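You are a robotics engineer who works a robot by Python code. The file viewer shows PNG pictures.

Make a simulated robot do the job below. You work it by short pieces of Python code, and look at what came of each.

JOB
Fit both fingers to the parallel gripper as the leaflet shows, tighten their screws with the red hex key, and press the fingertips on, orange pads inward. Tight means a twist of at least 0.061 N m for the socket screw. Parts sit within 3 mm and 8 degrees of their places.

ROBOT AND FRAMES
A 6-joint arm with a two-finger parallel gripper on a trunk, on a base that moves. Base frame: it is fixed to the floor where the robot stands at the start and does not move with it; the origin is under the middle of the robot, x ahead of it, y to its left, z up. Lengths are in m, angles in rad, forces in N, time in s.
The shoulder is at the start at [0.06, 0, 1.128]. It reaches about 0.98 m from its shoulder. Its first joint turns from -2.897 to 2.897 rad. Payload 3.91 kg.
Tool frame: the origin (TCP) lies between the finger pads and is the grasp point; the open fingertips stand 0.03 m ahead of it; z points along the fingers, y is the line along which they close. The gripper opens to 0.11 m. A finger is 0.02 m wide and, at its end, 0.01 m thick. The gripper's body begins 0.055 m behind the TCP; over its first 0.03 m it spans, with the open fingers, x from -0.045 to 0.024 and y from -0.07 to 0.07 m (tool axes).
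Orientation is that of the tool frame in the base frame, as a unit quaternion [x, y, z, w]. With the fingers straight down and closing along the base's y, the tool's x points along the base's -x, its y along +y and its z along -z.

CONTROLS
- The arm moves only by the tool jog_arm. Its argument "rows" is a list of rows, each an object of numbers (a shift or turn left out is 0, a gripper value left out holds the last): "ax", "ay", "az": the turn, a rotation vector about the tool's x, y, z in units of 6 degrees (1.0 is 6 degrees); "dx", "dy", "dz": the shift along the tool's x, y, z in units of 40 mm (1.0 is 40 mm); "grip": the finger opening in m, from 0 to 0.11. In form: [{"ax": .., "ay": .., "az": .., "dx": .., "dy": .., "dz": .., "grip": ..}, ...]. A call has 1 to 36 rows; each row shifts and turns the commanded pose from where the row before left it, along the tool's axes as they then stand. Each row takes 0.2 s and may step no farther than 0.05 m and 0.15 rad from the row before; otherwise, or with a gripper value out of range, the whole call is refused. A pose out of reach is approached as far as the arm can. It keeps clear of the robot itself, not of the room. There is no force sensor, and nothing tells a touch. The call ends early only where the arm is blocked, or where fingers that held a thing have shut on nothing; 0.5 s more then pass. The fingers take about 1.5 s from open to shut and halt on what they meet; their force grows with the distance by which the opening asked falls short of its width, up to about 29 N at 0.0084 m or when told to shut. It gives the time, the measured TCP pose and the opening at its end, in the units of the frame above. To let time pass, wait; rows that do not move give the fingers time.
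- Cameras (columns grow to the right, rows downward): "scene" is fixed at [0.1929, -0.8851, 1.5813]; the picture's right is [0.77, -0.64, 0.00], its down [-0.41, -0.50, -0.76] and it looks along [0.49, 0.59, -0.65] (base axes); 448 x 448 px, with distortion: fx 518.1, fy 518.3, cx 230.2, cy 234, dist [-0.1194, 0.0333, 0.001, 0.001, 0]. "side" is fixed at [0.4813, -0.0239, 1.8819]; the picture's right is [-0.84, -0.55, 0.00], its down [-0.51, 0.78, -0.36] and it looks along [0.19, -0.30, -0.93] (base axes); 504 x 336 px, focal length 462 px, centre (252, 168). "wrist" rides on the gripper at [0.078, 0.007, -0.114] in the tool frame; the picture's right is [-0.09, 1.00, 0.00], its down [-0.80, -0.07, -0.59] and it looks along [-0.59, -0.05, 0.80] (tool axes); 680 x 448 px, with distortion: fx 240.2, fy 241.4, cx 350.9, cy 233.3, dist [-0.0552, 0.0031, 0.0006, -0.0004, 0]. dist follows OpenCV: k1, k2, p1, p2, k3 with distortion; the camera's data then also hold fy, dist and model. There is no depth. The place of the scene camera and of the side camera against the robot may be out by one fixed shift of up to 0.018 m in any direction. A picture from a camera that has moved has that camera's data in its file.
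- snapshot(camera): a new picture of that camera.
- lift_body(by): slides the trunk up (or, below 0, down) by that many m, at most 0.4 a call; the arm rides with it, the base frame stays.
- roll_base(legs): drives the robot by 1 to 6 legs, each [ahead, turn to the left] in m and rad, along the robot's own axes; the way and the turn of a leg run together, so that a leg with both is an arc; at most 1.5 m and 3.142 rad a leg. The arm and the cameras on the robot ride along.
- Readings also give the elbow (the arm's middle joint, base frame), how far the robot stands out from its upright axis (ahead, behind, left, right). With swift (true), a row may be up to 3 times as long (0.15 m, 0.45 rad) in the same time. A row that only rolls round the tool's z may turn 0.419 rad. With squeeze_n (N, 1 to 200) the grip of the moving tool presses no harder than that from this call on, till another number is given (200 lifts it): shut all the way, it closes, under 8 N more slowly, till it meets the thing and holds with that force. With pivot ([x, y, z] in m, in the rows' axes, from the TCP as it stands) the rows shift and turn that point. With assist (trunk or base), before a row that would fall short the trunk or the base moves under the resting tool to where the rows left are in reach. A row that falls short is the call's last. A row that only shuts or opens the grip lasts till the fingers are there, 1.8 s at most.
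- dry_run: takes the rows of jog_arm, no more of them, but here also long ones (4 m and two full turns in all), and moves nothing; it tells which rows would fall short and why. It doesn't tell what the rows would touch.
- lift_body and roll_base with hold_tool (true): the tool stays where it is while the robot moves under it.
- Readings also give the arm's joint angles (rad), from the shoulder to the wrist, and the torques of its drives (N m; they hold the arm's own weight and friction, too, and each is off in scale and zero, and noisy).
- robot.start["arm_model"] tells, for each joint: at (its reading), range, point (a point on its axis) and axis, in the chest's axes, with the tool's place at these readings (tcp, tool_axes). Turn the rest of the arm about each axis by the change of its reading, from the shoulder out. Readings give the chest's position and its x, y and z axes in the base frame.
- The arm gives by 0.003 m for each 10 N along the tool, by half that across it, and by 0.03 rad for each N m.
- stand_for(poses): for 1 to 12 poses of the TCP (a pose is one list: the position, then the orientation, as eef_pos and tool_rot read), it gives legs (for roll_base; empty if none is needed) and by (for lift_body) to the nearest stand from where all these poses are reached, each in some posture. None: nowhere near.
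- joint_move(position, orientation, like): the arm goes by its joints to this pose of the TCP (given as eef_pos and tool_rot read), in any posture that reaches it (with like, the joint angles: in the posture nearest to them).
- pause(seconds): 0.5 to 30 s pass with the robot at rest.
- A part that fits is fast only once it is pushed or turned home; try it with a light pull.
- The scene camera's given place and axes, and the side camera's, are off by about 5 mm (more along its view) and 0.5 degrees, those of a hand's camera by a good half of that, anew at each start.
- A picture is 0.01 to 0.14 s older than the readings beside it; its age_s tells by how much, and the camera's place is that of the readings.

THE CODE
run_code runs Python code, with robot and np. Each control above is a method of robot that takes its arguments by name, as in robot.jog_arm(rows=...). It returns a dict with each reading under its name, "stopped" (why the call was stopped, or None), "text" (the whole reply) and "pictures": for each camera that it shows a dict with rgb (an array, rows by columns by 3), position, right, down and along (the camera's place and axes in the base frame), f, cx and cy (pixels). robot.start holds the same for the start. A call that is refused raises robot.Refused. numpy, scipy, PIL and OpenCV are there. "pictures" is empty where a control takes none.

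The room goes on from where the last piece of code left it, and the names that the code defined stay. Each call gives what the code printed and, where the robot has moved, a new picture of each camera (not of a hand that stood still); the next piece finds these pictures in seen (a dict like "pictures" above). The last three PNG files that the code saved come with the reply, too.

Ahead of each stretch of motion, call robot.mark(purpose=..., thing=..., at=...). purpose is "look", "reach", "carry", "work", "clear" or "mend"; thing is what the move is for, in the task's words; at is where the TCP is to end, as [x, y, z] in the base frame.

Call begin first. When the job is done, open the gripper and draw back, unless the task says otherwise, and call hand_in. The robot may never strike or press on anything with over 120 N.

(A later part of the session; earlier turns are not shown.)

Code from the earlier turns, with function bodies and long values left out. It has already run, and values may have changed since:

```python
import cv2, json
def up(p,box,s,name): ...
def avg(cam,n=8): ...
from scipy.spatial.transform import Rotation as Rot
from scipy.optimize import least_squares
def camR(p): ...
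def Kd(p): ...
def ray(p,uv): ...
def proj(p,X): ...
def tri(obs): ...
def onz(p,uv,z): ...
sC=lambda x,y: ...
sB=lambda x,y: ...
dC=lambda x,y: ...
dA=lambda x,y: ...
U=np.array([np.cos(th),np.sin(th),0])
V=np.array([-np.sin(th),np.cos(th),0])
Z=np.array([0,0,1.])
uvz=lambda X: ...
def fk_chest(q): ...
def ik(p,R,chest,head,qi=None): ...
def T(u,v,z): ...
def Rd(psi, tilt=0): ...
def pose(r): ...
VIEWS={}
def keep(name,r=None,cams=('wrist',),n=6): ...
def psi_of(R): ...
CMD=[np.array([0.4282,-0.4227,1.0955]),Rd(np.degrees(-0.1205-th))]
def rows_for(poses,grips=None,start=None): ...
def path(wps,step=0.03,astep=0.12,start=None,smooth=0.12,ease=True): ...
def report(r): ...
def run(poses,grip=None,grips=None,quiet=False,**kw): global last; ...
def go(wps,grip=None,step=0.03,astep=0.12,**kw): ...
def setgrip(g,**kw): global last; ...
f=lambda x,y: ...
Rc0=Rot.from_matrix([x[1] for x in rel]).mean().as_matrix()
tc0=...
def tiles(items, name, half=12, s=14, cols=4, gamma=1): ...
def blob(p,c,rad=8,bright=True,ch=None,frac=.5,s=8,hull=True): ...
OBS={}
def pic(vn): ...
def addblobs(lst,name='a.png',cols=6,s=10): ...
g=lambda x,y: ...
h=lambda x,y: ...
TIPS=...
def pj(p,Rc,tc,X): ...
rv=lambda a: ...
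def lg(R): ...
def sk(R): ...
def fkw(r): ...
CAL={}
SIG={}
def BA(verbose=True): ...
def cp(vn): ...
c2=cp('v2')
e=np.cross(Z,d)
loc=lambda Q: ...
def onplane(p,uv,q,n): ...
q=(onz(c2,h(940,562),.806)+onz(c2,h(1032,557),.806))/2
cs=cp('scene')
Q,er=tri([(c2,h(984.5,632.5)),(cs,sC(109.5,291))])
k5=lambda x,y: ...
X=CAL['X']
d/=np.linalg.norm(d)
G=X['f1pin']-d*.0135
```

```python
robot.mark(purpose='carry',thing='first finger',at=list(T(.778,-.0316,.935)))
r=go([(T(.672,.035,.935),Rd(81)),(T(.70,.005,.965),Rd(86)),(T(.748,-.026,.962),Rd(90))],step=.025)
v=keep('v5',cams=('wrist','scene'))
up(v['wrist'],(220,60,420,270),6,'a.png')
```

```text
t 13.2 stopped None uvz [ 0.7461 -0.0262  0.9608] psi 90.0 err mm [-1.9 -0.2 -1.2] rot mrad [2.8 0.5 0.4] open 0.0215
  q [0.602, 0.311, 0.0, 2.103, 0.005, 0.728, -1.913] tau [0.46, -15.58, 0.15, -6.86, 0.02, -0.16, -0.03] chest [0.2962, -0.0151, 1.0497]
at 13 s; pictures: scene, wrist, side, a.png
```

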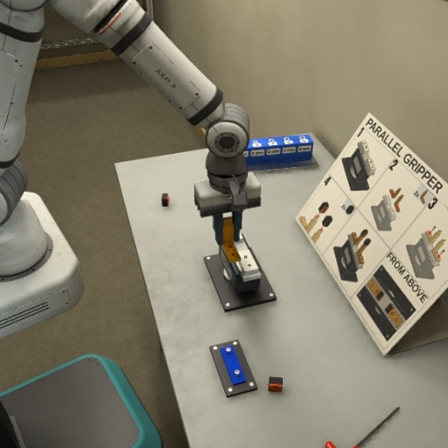

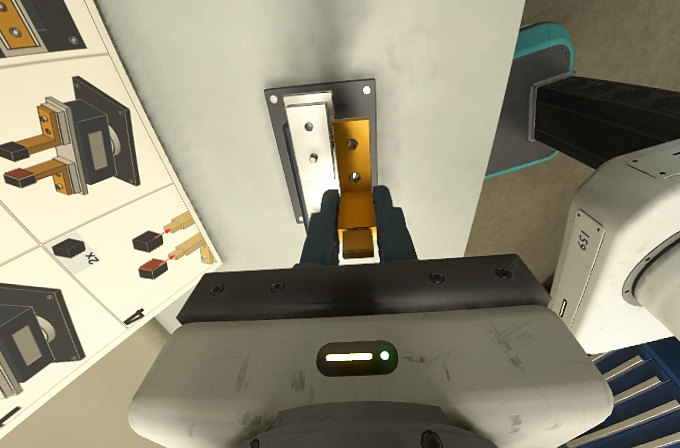

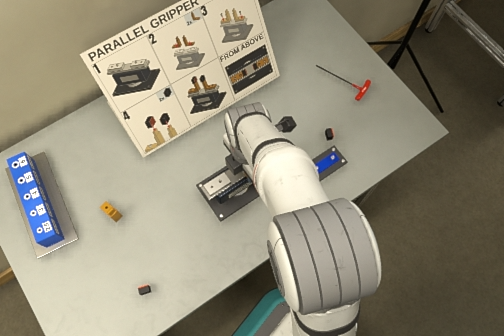

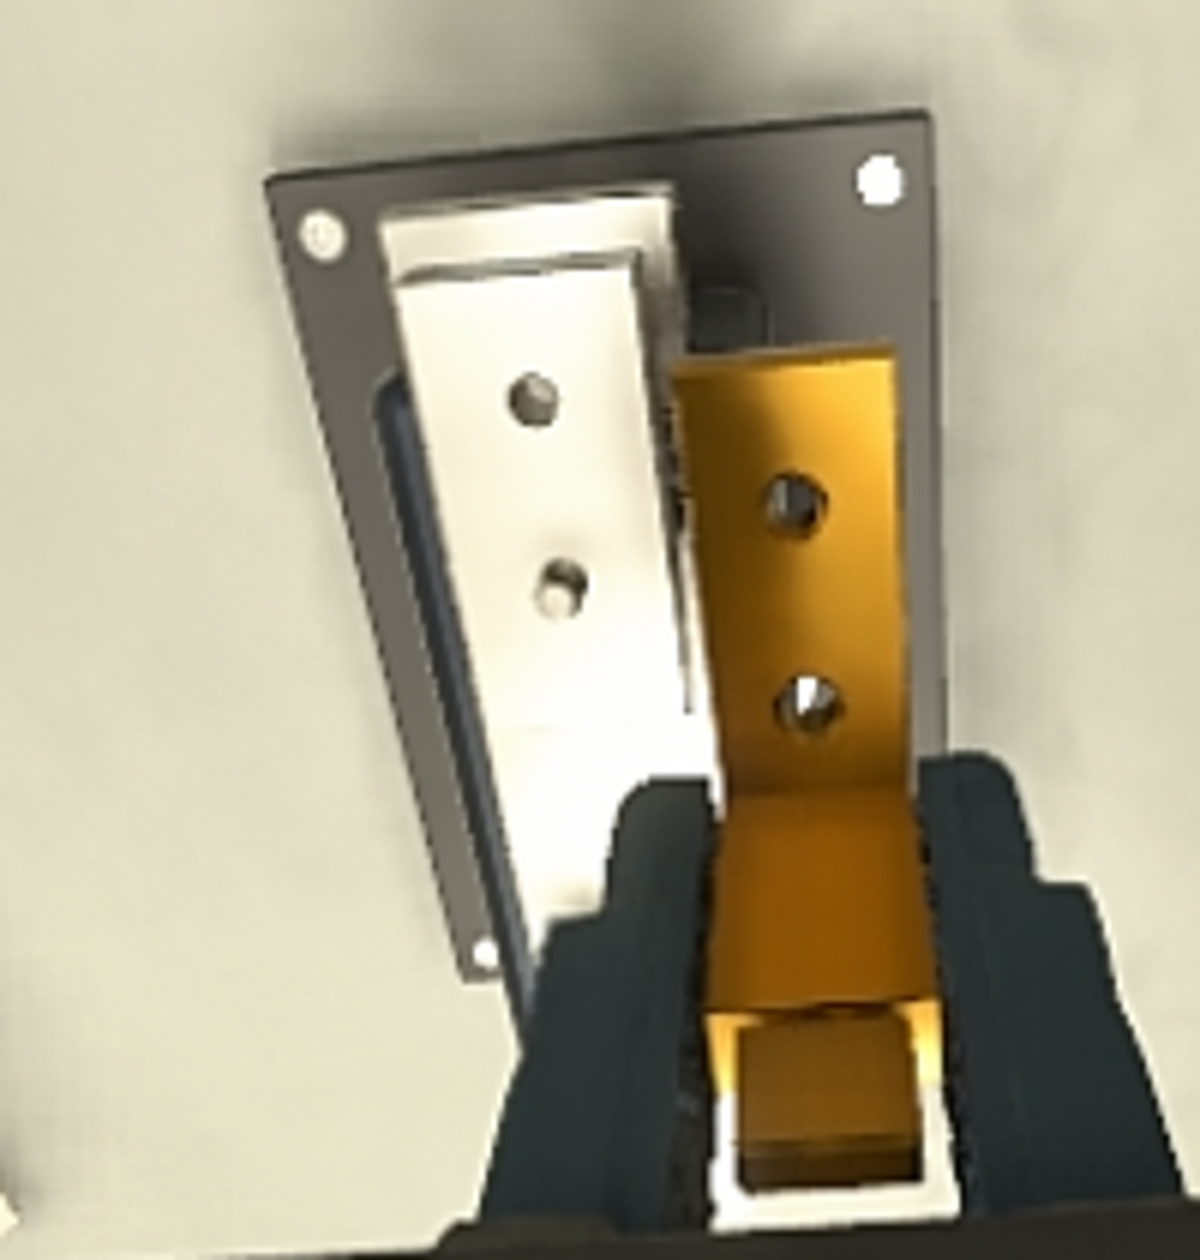

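```python
m6=lambda x,y:np.array((220+x/6,60+y/6)); n6=lambda x,y:np.array((290+x/6,90+y/6))
def guess(vn):
    p=dict(pic(vn));t,R=VIEWS[vn]['cmd'];t2,R2=pose(VIEWS[vn]['r']);t=(t+t2)/2;R=R2
    Rc=R@CAL['Rc'];p.update(position=t+R@CAL['tc'],right=Rc[:,0],down=Rc[:,1],along=Rc[:,2]);return p
addblobs([('v3','plate2',(153.5,25),14),('v3','plate1',(278,244.5),8),('v4','plate2',(153.5,25),14),('v4','plate1',(278,244.5),8),('v5','plate2',m6(879,180),8),('v5','plate3',m6(324,235),8),('side','plate4',dC(122,812),3)],'b.png')
OBS['v5','plate4']=m6(487,952);SIG['v5','plate4']=.4;SIG['side','plate4']=.4;OBS['side','plate4']=np.array(dC(122,812))
OBS['v3','f1hole']=n6(372,326);OBS['v3','f1pin']=n6(386,529);OBS['v5','holeR']=m6(534,399.5)
OBS['v2','jR_on']=k5(225,131);OBS['v5','jR_on']=m6(634,264);OBS['v2','jR_of']=k5(50,247);OBS['v5','jR_of']=m6(395,286)
OBS['v2','pinR']=k5(347,556);OBS['v5','pinR']=m6(555,598)
for k in('jR_on','jR_of','pinR'):
    for v_ in('v2','v5'):SIG[v_,k]=.4
BA()
its=[]
for vn,ks in [('v2',['holeR','pinR','jR_on','jR_of','holeL']),('v5',['holeR','pinR','jR_on','jR_of']),('v3',['f1hole','f1pin','holeL'])]:
    for k in ks: its.append((pic(vn),proj(cp(vn),CAL['X'][k])[0],vn+k))
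its+=[(pic('v5'),m6(795,506),'hole'),(pic('v5'),m6(809,708),'pin')]
tiles(its,'a.png',half=10,s=14,cols=5)
```

```text
cost 35.68897825811351 n 328 cam off [ 0.4439 -2.8308  0.1278  0.0447  0.4443  2.2839] sd [0.3221 0.34   0.5733 1.828  1.8372 1.6204] 
cmd off [-0.1237  0.0483 -0.7502 -0.8748  0.0633 -0.2563] fk off [ 0.2481  0.2771 -0.1226  0.248   0.3926 -0.6807] tip [-0.6106 -0.0178]
v0 rms 0.06 {}
v1 rms 0.09 {}
v2 rms 0.10 {}
v3 rms 0.07 {}
v4 rms 0.02 {}
v5 rms 0.13 {}
scene rms 0.06 {}
side rms 0.06 {}
tips rms 0.32 {4: [1.1, 0.2], 5: [0.7, 0.0], 10: [-0.5, 0.3]}
v2 eef 0.2 -0.7 0.5 0.1 -0.7 0.4 | cam 0.6 -0.1 0.3 0.0 0.5 0.8 | cmd -0.0 -0.1 -0.5 -3.2 -2.3 -2.5 | fk 0.5 0.1 -0.1 -0.5 -1.0 0.2
v3 eef -0.7 -0.1 0.9 0.5 0.6 -0.7 | cam 0.2 0.6 -0.7 1.2 0.5 -1.3 | cmd -0.1 -0.1 -0.0 -2.8 -0.9 1.6 | fk 0.1 -0.3 0.7 -0.9 -0.5 0.6
v4 eef -0.5 -0.2 0.7 0.4 -0.1 -0.2 | cam 0.4 0.5 -0.9 1.3 -0.2 -0.8 | cmd 0.3 -0.1 -0.3 -2.9 -1.6 2.1 | fk -0.8 -0.6 0.1 -0.0 0.6 -0.8
v5 eef 1.1 -0.1 0.3 0.5 -1.8 0.6 | cam 0.5 1.0 -0.0 1.4 1.5 0.9 | cmd -0.6 -0.3 -0.2 4.1 -0.9 1.3 | fk 0.3 -0.2 -0.1 -0.0 -0.8 -2.0
f1hole [0.6553 0.0064 0.8063] [0.4 0.4 1.1]
f1pin [0.6598 0.0277 0.8065] [0.4 0.4 1.1]
f2hole [0.9071 0.2765 0.8043] [1.7 1.2 2.3]
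holeL [0.7783 0.0514 0.8932] [0.7 0.4 0.9]
holeR [ 0.7775 -0.0678  0.8935] [0.5 0.4 0.7]
jR_of [ 0.7911 -0.0816  0.8932] [0.6 0.4 0.8]
jR_on [ 0.7634 -0.0814  0.8936] [0.5 0.4 0.8]
pinR [ 0.778  -0.046   0.8993] [0.6 0.4 0.8]
plate1 [0.7324 0.0629 0.8093] [0.6 0.5 1. ]
plate2 [ 0.7314 -0.0785  0.8092] [0.4 0.4 0.8]
plate3 [ 0.8233 -0.0792  0.8086] [0.7 0.5 1.2]
plate4 [0.8252 0.0626 0.8077] [1.1 0.9 2. ]
screw1 [ 0.6966 -0.1915  0.8216] [0.6 0.6 1.2]
screw2 [ 0.6964 -0.2415  0.8216] [0.7 0.7 1.2]
sp1 [ 0.678  -0.1708  0.8077] [0.5 0.4 1.1]
sp2 [ 0.716  -0.1709  0.8072] [0.6 0.5 1.1]
sp3 [ 0.7153 -0.2627  0.8067] [0.6 0.6 1.1]
sp4 [ 0.6773 -0.2626  0.8071] [0.6 0.6 1.1]
at 13 s; pictures: b.png, a.png
```

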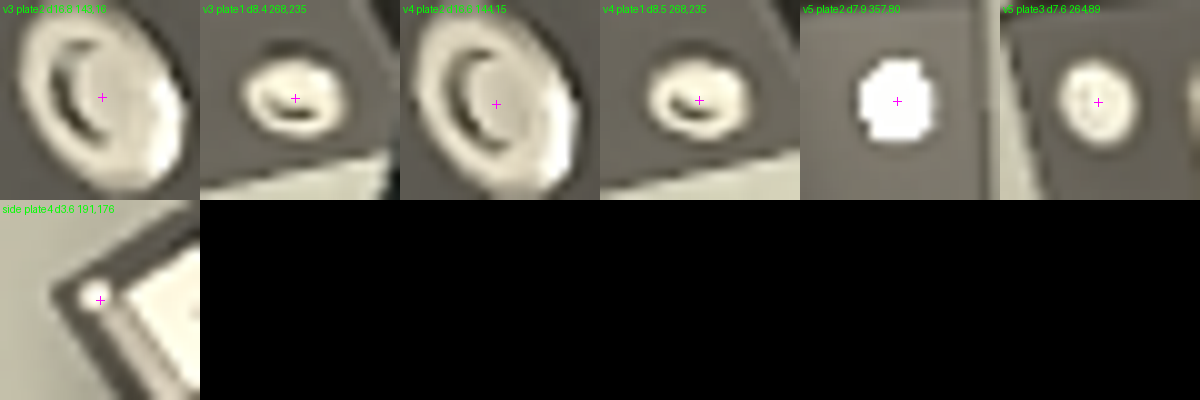

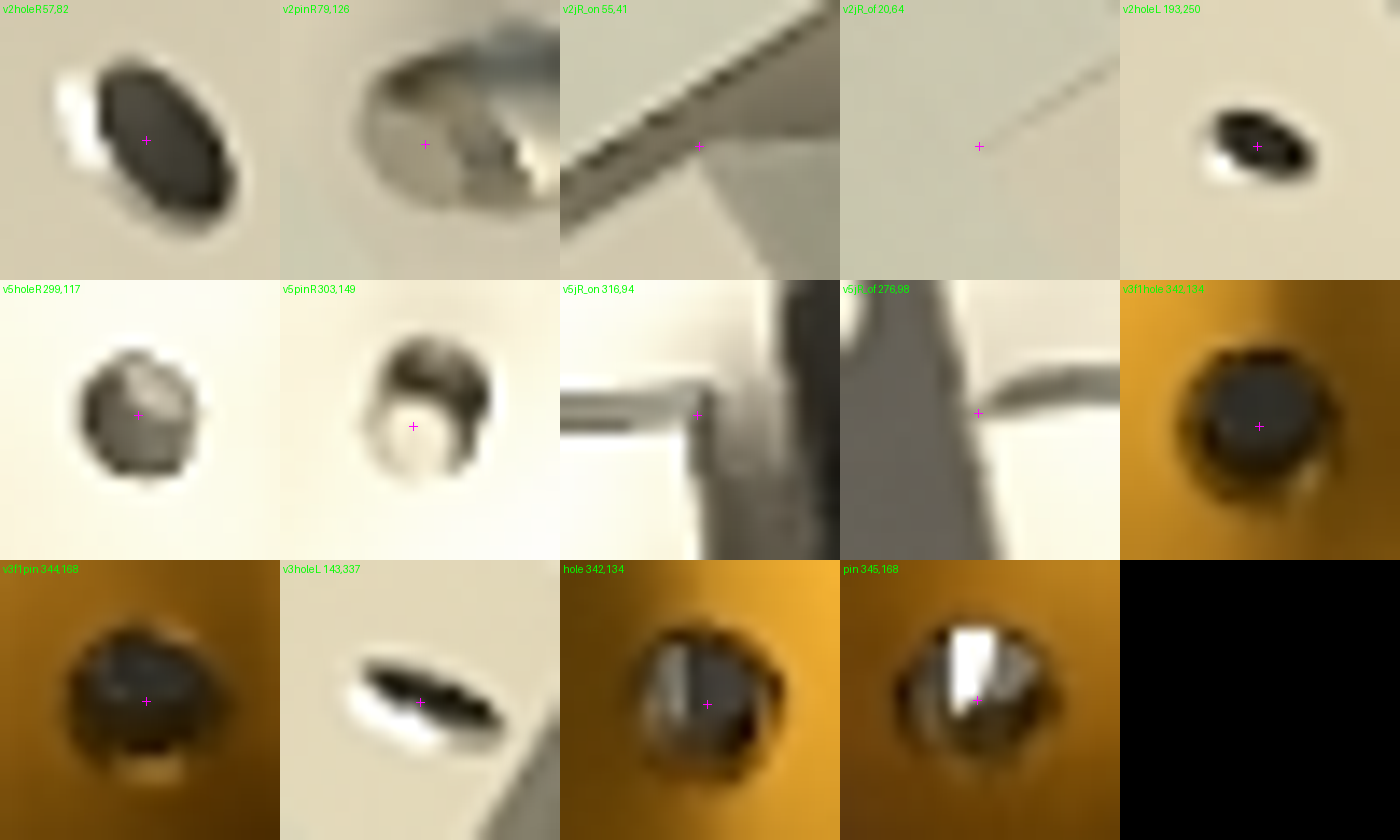

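```python
OBS['v3','holeL']=np.array([143+(425-280)/14,337+(706-560)/14]);SIG['v3','holeL']=.4
def intool(vn,Q): p,R=CAL['tool'][vn];return R.T@(Q-p)
hh=intool('v4',onz(cp('v4'),(352.6,144.3),.8064));hp=intool('v4',onz(cp('v4'),(354.8,178.1),.8064));print(hh,hp,np.degrees(np.arctan2(*(hh-hp)[[1,0]])))
X=CAL['X'];ax=X['holeL']-X['holeR'];ax[2]=0;ax/=np.linalg.norm(ax);azJ=np.degrees(np.arctan2(ax@V,ax@U));print(azJ)
pinR=(X['pinR']+X['holeR']+ax*.0218)/2;pinR[2]=.899
Rt=Rd(azJ+np.degrees(np.arctan2(*(hh-hp)[[1,0]]))/2);Pt=pinR-Rt@hp;print(uvz(Pt))
r=go([(Pt+Z*.02-U*.004,Rt),(Pt+Z*.0095,Rt)],step=.012)
v=keep('v6',cams=('wrist','scene'))
up(v['wrist'],(260,60,460,270),6,'a.png');up(v['scene'],(205,200,285,315),9,'b.png')
```

```text
[0.0359 0.0003 0.0351] [ 0.014  -0.0001  0.035 ] 1.0295950714851172
89.63278020817755
[ 0.7777 -0.032   0.934 ]
t 14.7 stopped None uvz [ 0.7777 -0.0325  0.9412] psi 90.2 err mm [-0.  -0.5 -2.3] rot mrad [ 1.7 -1.1  0.6] open 0.0215
  q [0.592, 0.401, 0.0, 2.025, 0.005, 0.714, -1.902] tau [-0.51, -16.75, 0.05, -6.11, 0.0, 0.2, -0.01] chest [0.2964, -0.0153, 1.0497]
at 15 s; pictures: scene, wrist, side, a.png, b.png
```

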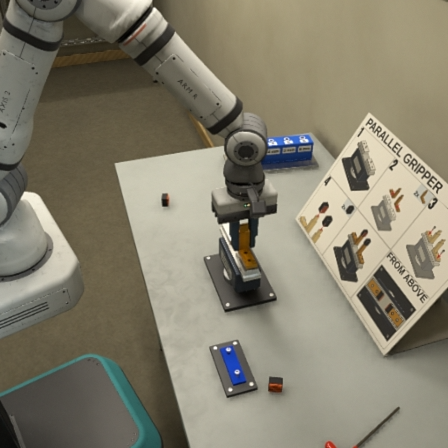

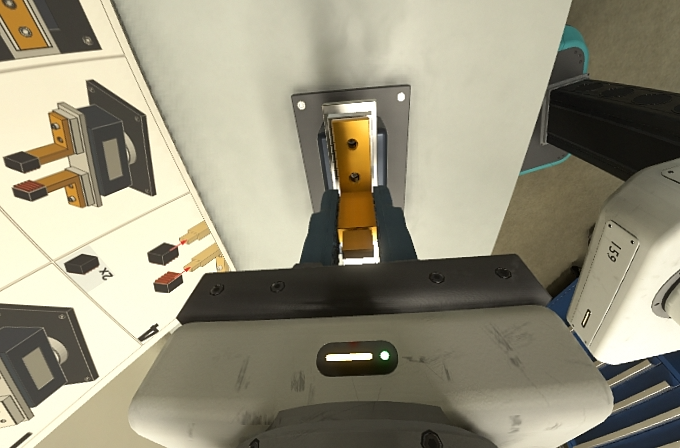

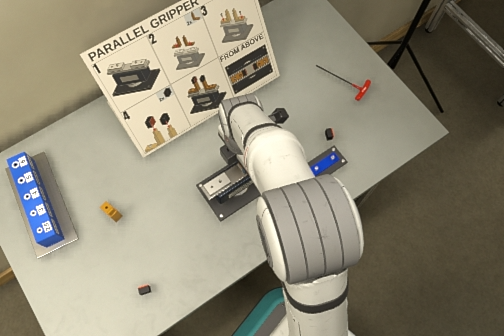

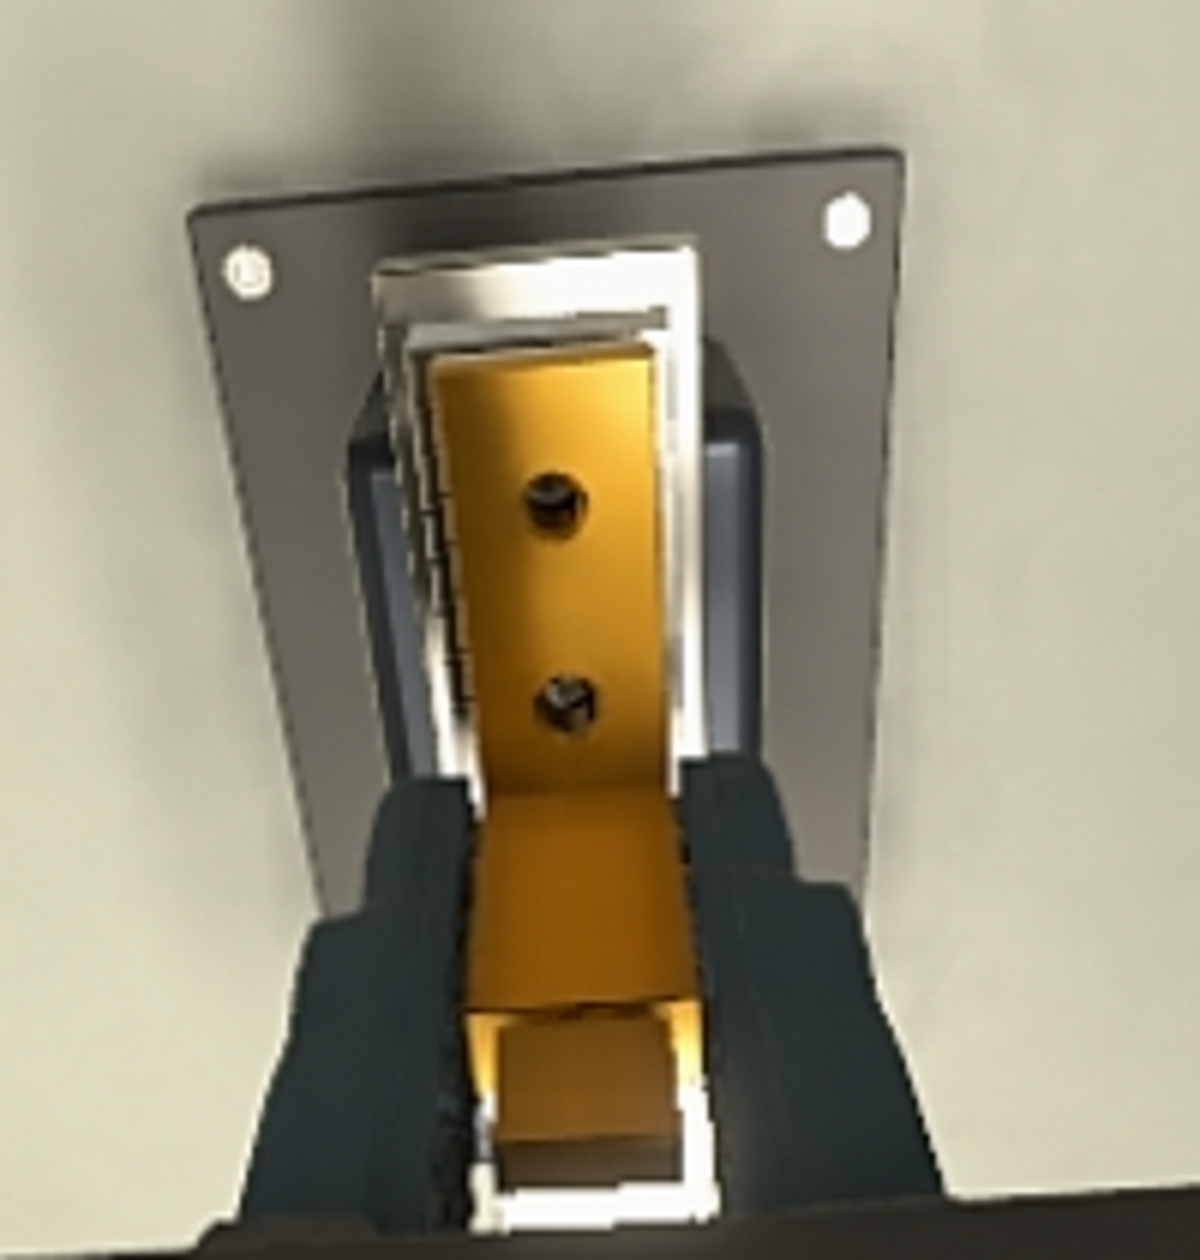

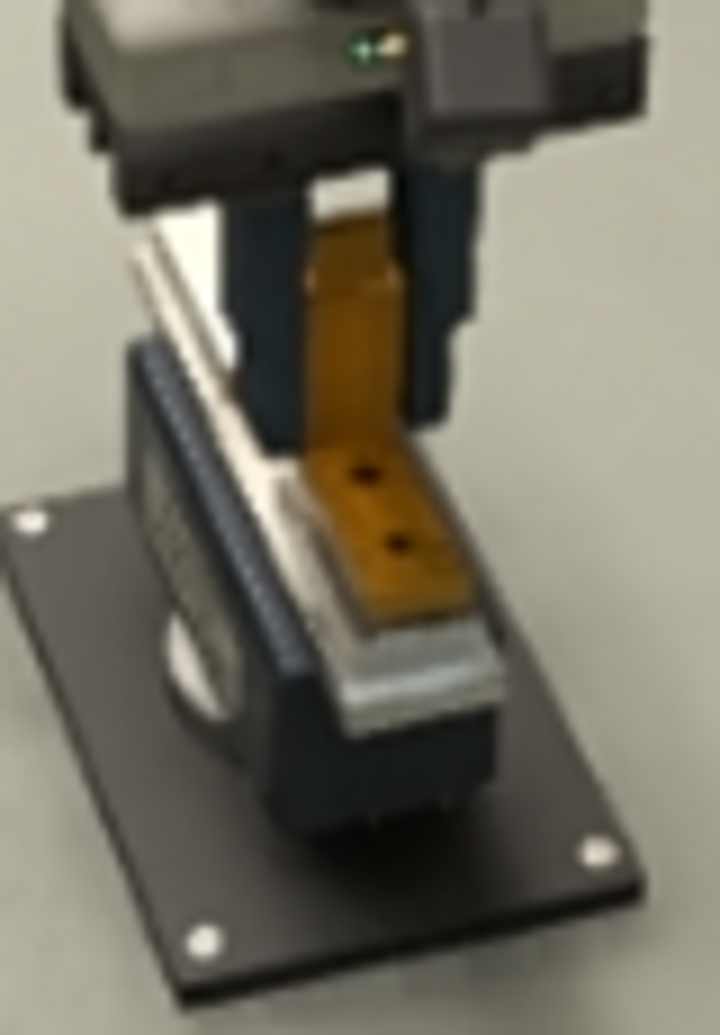

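```python
o6=lambda x,y:np.array((260+x/6,60+y/6))
addblobs([('v6','plate2',o6(847,221),8),('v6','plate3',o6(249,272),8)],'b.png')
OBS['v6','jR_of']=o6(408,349);SIG['v6','jR_of']=.5
# rail corners (top)
OBS['v2','rR_on']=k5(318,56);OBS['v2','rR_of']=k5(100,190);OBS['v5','rR_on']=m6(668,195);OBS['v5','rR_of']=m6(381,222);OBS['v6','rR_on']=o6(694,247);OBS['v6','rR_of']=o6(375,274)
for v_ in('v2','v5','v6'):SIG[v_,'rR_on']=SIG[v_,'rR_of']=.4
BA(0);X=CAL['X']
p,R=CAL['tool']['v6'];print(uvz(p),uvz(p-CMD[0])*1e3,uvz(p+R@hp),uvz(X['pinR']),uvz(p+R@hh),uvz(X['holeR']))
s9=lambda x,y:(205+x/9,200+y/9)
print(uvz(tri([(cp('scene'),s9(367,473)),(cp('v6'),(354.8,178.1))])[0]),uvz(tri([(cp('scene'),s9(400,543)),(cp('v6'),(352.6,144.3))])[0]))
print(proj(cp('scene'),[p+R@hp,p+R@hh]),s9(367,473),s9(400,543))
```

```text
[ 0.777  -0.0324  0.9422] [-0.697  -0.413  -1.3418] [ 0.7772 -0.0463  0.9071] [ 0.7782 -0.0461  0.8992] [ 0.7769 -0.0682  0.907 ] [ 0.7777 -0.0679  0.8934]
[ 0.7774 -0.0467  0.9078] [ 0.7771 -0.0683  0.9068]
[[245.547  252.6586]
 [249.1873 260.2294]] (245.77777777777777, 252.55555555555554) (249.44444444444446, 260.3333333333333)
at 15 s; pictures: b.png
```

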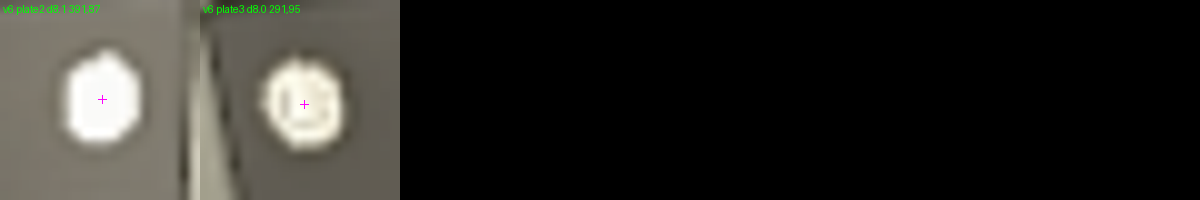

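```python
P0=CMD[0]+U*.0007+V*.0003;R0=CMD[1]
robot.mark(purpose='work',thing='first finger',at=list(P0-Z*.0105))
r=run([(P0-Z*dz,R0) for dz in(.0005,.002,.004,.006,.008,.0095,.0105)])
v=keep('v7',cams=('wrist','scene'));v['contact']=True
up(v['wrist'],(260,60,460,270),6,'a.png');up(v['scene'],(205,200,285,315),9,'b.png')
```

```text
t 16.3 stopped None uvz [ 0.7778 -0.0319  0.9368] psi 90.2 err mm [-0.6 -0.2  3.8] rot mrad [-2.2 -3.3  0.6] open 0.0215
  q [0.588, 0.414, 0.0, 2.023, -0.003, 0.702, -1.892] tau [0.61, -10.55, 0.07, -3.89, 0.04, -0.35, -0.04] chest [0.2958, -0.0148, 1.0499]
at 16 s; pictures: scene, wrist, side, a.png, b.png
```

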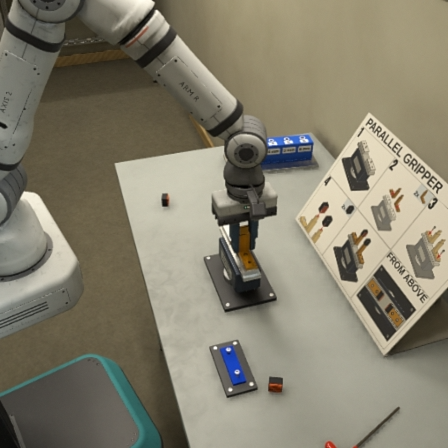

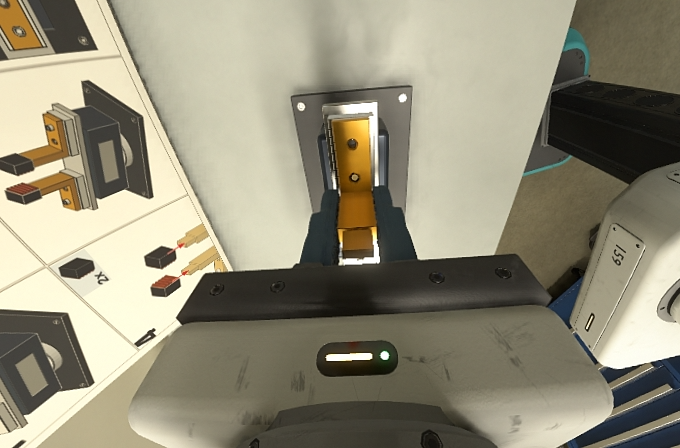

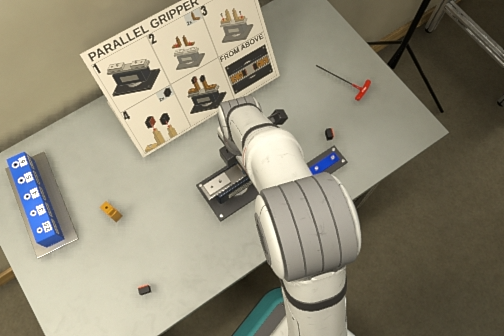

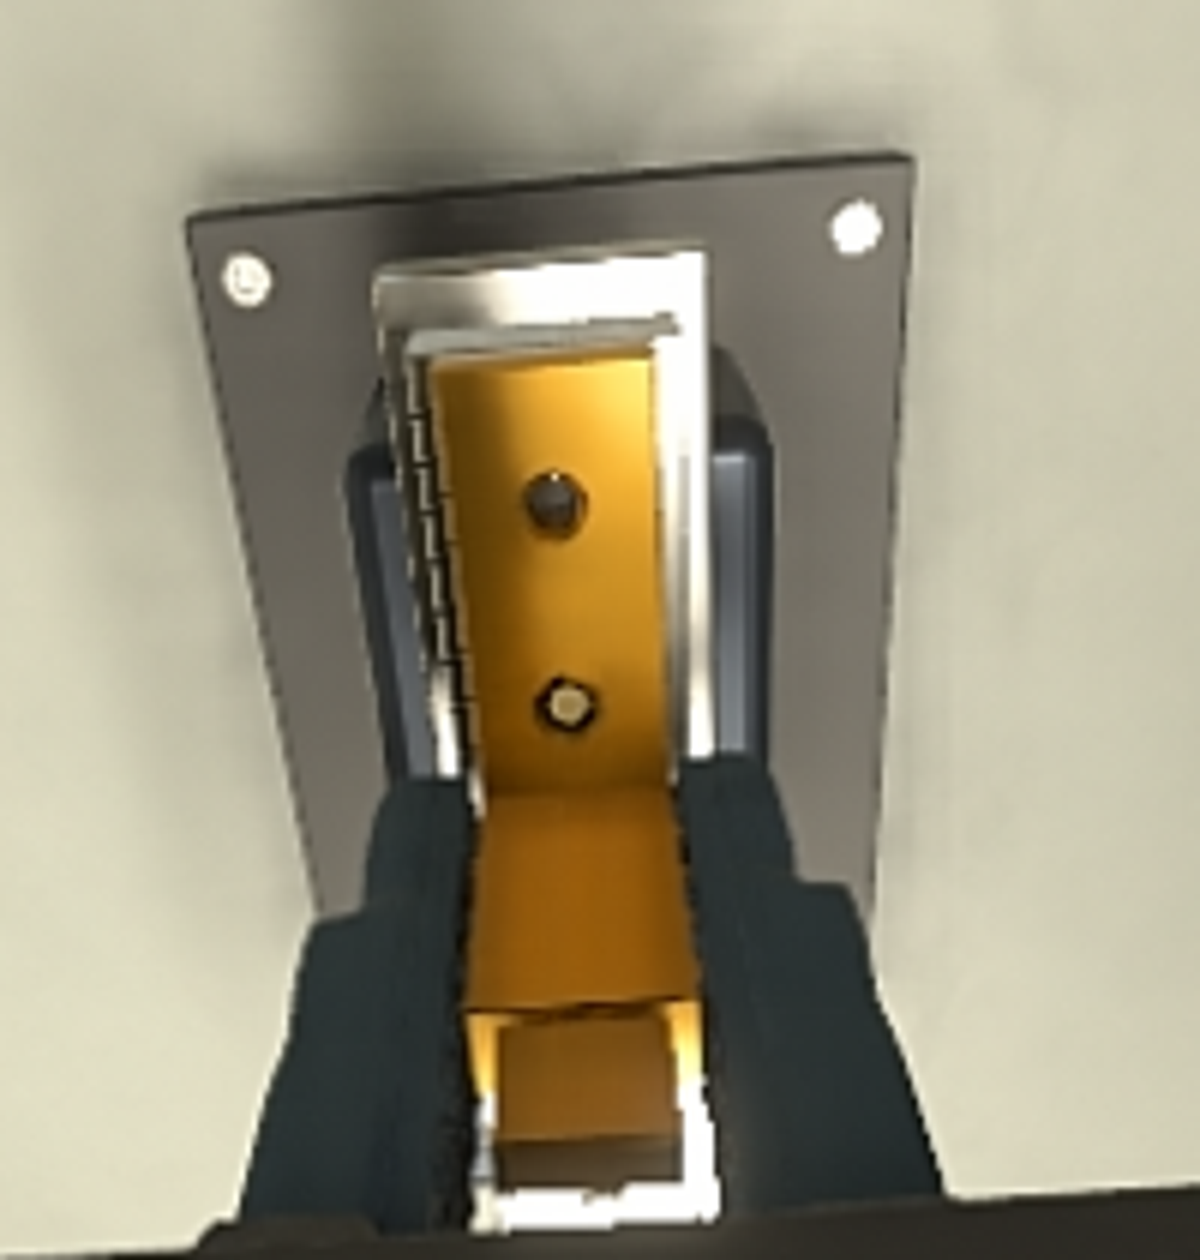

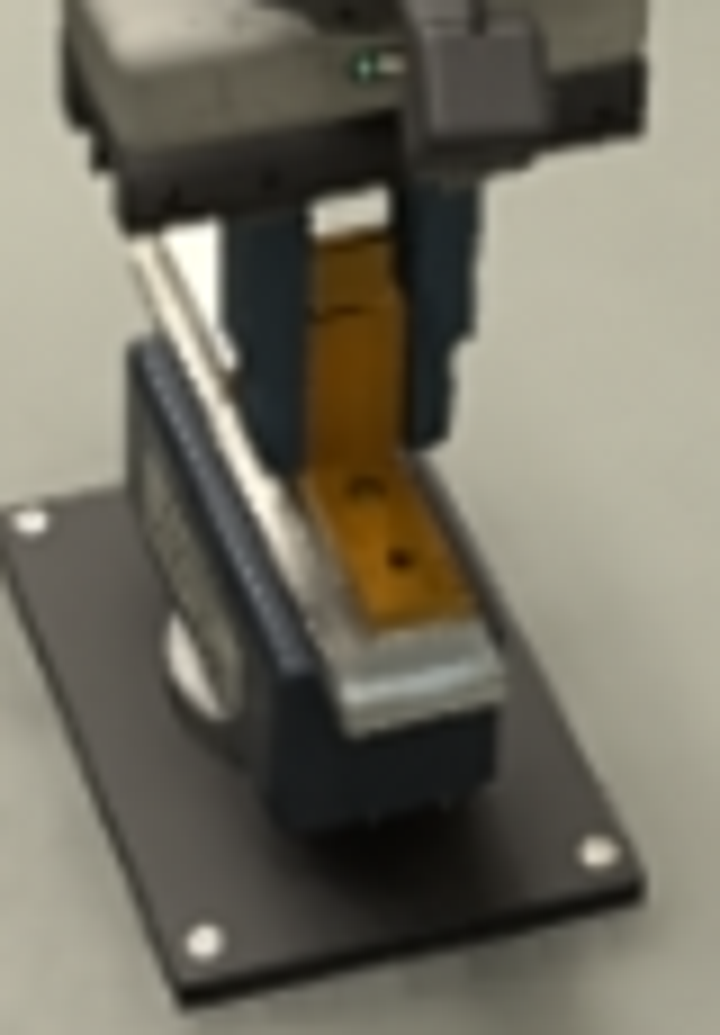

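```python
addblobs([('v7','plate2',o6(856,226),8),('v7','plate3',o6(246,278),8)],'b.png')
OBS['v7','rR_on']=o6(704,252);OBS['v7','rR_of']=o6(376,280);SIG['v7','rR_on']=SIG['v7','rR_of']=.4
OBS['v7','pinR']=o6(567,704);SIG['v7','pinR']=.3
BA(0);X=CAL['X']
p,R=CAL['tool']['v7'];print(uvz(p),uvz(p-CMD[0])*1e3,uvz(p+R@hp),uvz(X['pinR']),uvz(p+R@hh),uvz(X['holeR']))
print(uvz(tri([(cp('scene'),s9(401,558)),(cp('v7'),(352.6,144.3))])[0]))
for vn in('v4','v5','v6','v7'): print(vn,uvz(fkw(VIEWS[vn]['r'])[0]),uvz(CAL['tool'][vn][0]),uvz(pic(vn)['position']))
# table height from corners
print(tri([(cp('v0'),(158.5,105)),(cp('side'),(448.3,131.3))]),tri([(cp('v0'),(679,214)),(cp('scene'),(114.8,163.3)),(cp('v1'),(571,310))]))
tiles([(pic('v1'),(396,183),'v1',[]),(pic('scene'),(180,288),'sc',[]),(pic('scene'),(250,194),'sc',[]),(pic('v3'),(336,122),'v3',[]),(pic('v7'),(355,178),'v7',[]),(VIEWS['v7']['scene'],(250,266),'v7',[])],'a.png',half=12,s=18,cols=3)
```

```text
[ 0.7778 -0.032   0.9366] [-0.6074 -0.3825  3.5288] [ 0.778  -0.0462  0.9016] [ 0.7782 -0.0459  0.8994] [ 0.7776 -0.068   0.9016] [ 0.7778 -0.0679  0.8934]
[ 0.7777 -0.0683  0.9024]
v4 [0.6632 0.0418 0.8415] [0.6626 0.0414 0.8414] [ 0.6409 -0.0342  0.9555]
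v5 [ 0.7468 -0.0264  0.9613] [ 0.7475 -0.0265  0.9613] [ 0.7408 -0.1059  1.0738]
v6 [ 0.7765 -0.0319  0.9423] [ 0.7772 -0.0324  0.9422] [ 0.7706 -0.1121  1.0564]
v7 [ 0.7787 -0.0318  0.9368] [ 0.7778 -0.032   0.9366] [ 0.7722 -0.1103  1.05  ]
(array([ 0.3368, -0.7449,  0.7638]), [np.float64(0.0001454643141148035), np.float64(0.00014546431411469025)]) (array([0.7537, 0.2698, 0.7931]), [np.float64(0.0011418545526477467), np.float64(0.0023377213781716724), np.float64(0.003475524706159143)])
at 16 s; pictures: b.png, a.png
```

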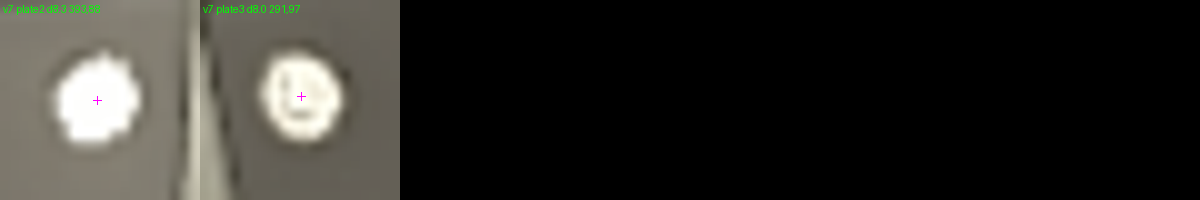

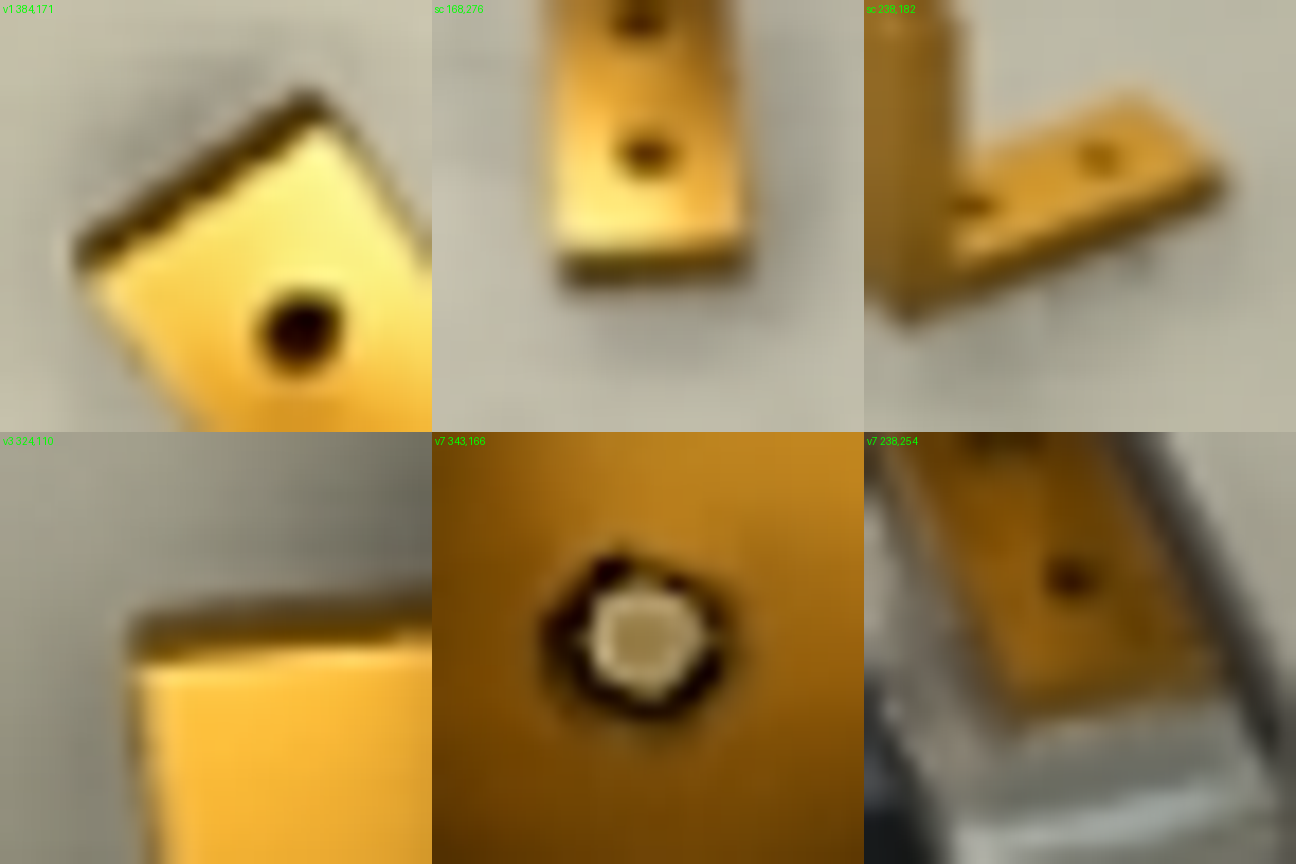

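```python
P1=CMD[0].copy()
r=run([(P1-Z*dz,R0) for dz in(.0015,.003,.004)])
v=keep('v8',cams=('wrist','scene'));v['contact']=True
print(uvz(fkw(r)[0]),uvz(pic('v8')['position']))
tiles([(pic(vn),c,vn,[]) for vn in('v7','v8') for c in [(355,178),(330,117),(371,228)]],'a.png',half=12,s=18,cols=3)
```

```text
t 17.1 stopped None uvz [ 0.7778 -0.0319  0.9368] psi 90.2 err mm [-0.6 -0.2  7.8] rot mrad [-0.6 -4.4  0.6] open 0.0215
  q [0.588, 0.415, 0.0, 2.021, -0.003, 0.702, -1.892] tau [0.66, -6.1, 0.54, -2.08, 0.13, -0.56, -0.1] chest [0.2957, -0.0125, 1.0487]
[ 0.7794 -0.032   0.9369] [ 0.7721 -0.1103  1.05  ]
at 17 s; pictures: scene, wrist, side, a.png
```

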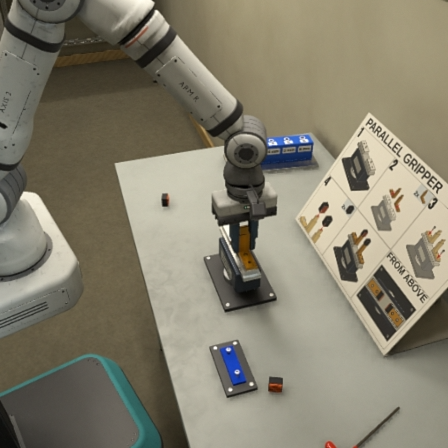

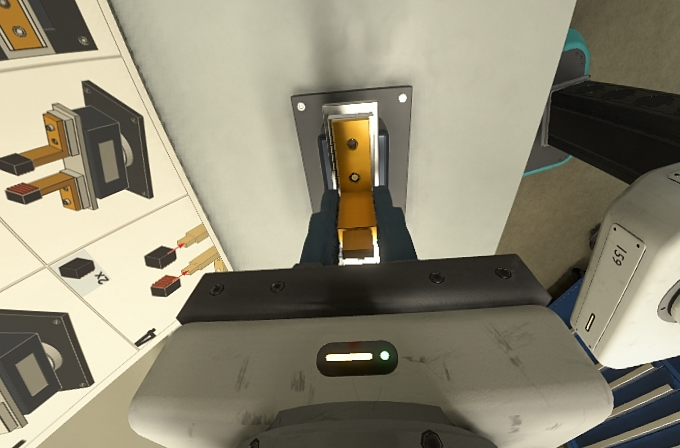

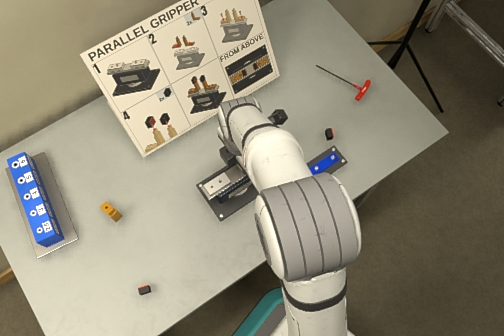

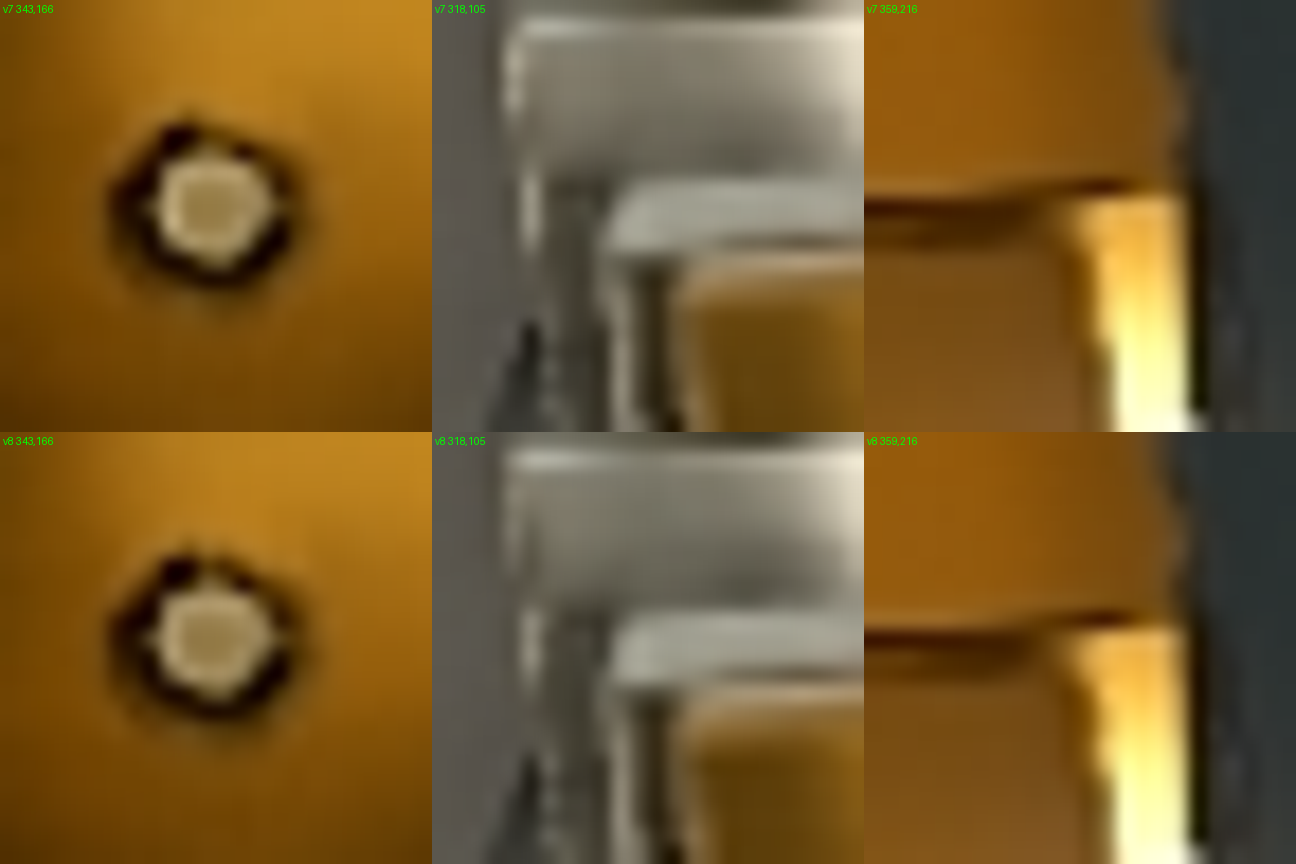

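```python
Pn=P1.copy();Pn[2]=.9374
r=run([(Pn-Z*.004,R0),(Pn,R0),(Pn+Z*.0013,R0)])
v=keep('v9',cams=('wrist','scene'));v['contact']=True
print(uvz(fkw(r)[0]),uvz(pic('v9')['position']))
tiles([(pic(vn),c,vn,[]) for vn in('v8','v9') for c in [(355,178),(330,117),(371,228)]],'a.png',half=12,s=18,cols=3)
```

```text
t 17.9 stopped None uvz [ 0.7778 -0.0321  0.937 ] psi 90.3 err mm [-0.7 -0.4 -1.7] rot mrad [1.1 1.7 2.3] open 0.0215
  q [0.592, 0.41, 0.0, 2.025, 0.003, 0.705, -1.901] tau [-0.1, -17.4, 0.24, -7.17, 0.17, 0.07, -0.06] chest [0.2962, -0.0147, 1.0469]
[ 0.7773 -0.0324  0.9381] [ 0.7718 -0.1111  1.0507]
at 18 s; pictures: scene, wrist, side, a.png
```

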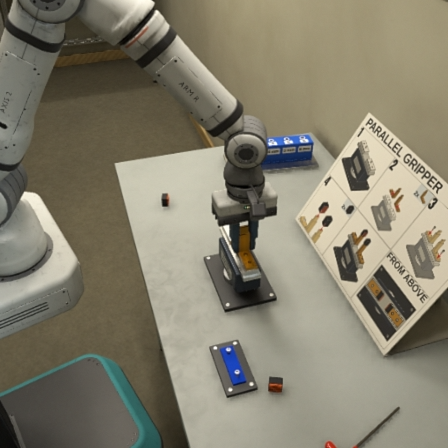

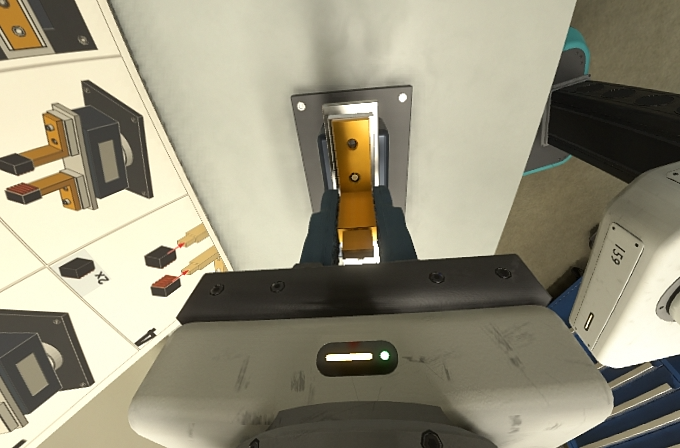

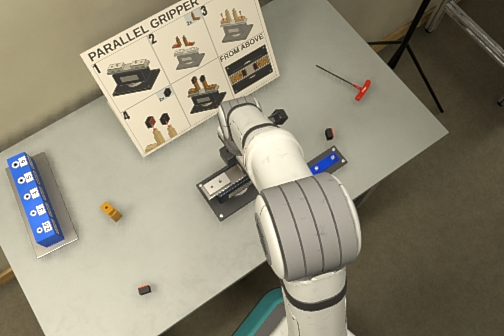

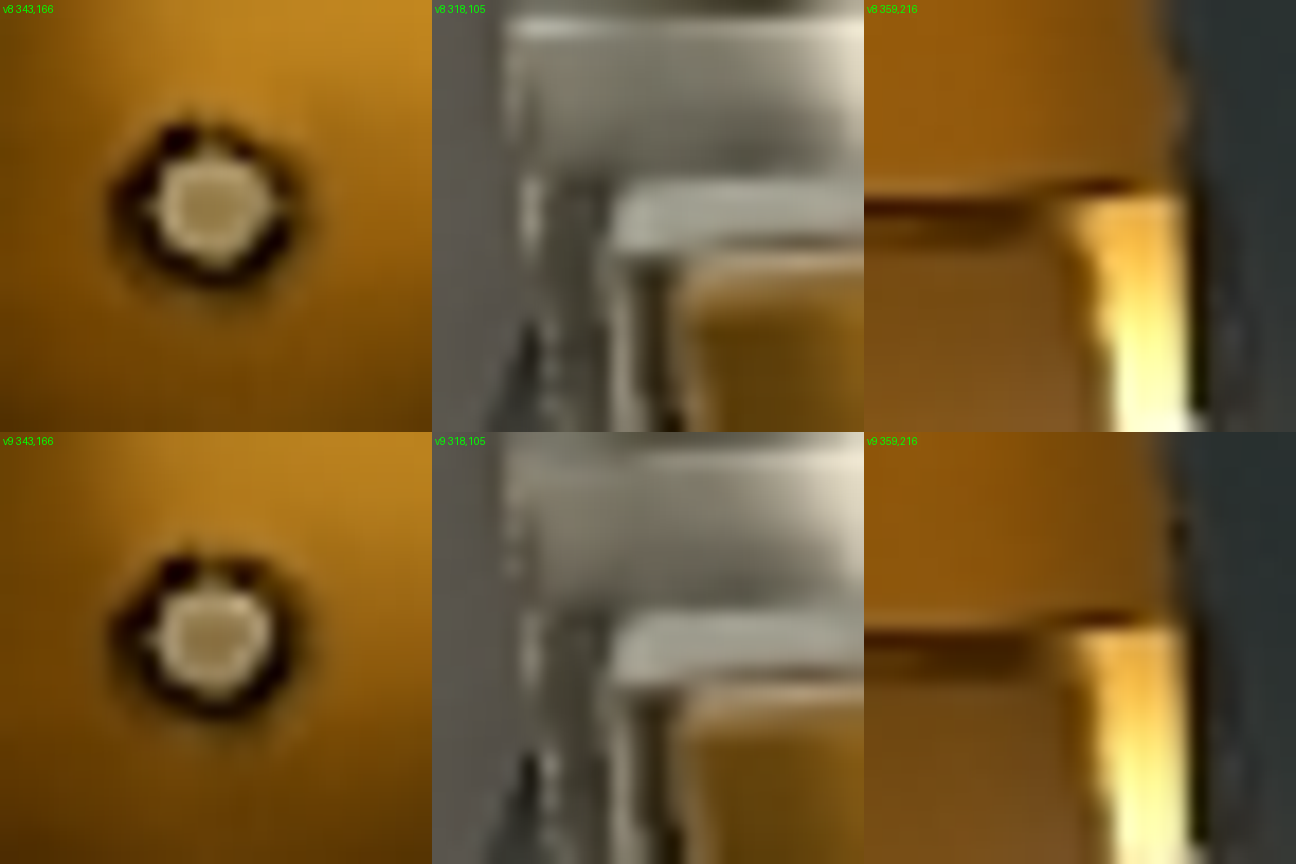

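```python
r=run([(Pn+Z*.0028,R0)])
v=keep('v10',cams=('wrist','scene'));v['contact']=True
print(uvz(fkw(r)[0]),uvz(pic('v10')['position']))
tiles([(pic(vn),c,vn,[]) for vn in('v9','v10') for c in [(355,178),(330,117),(371,228)]],'a.png',half=12,s=18,cols=3)
```

```text
t 18.5 stopped None uvz [ 0.7775 -0.0323  0.9402] psi 90.2 err mm [-0.9 -0.7  0. ] rot mrad [ 4.4 -0.6  0.6] open 0.0215
  q [0.592, 0.408, 0.0, 2.021, 0.005, 0.71, -1.902] tau [-0.16, -17.06, 0.19, -7.14, 0.06, -0.04, -0.06] chest [0.2961, -0.0146, 1.0472]
[ 0.7783 -0.0325  0.9401] [ 0.7708 -0.1121  1.0525]
at 18 s; pictures: scene, wrist, side, a.png
```

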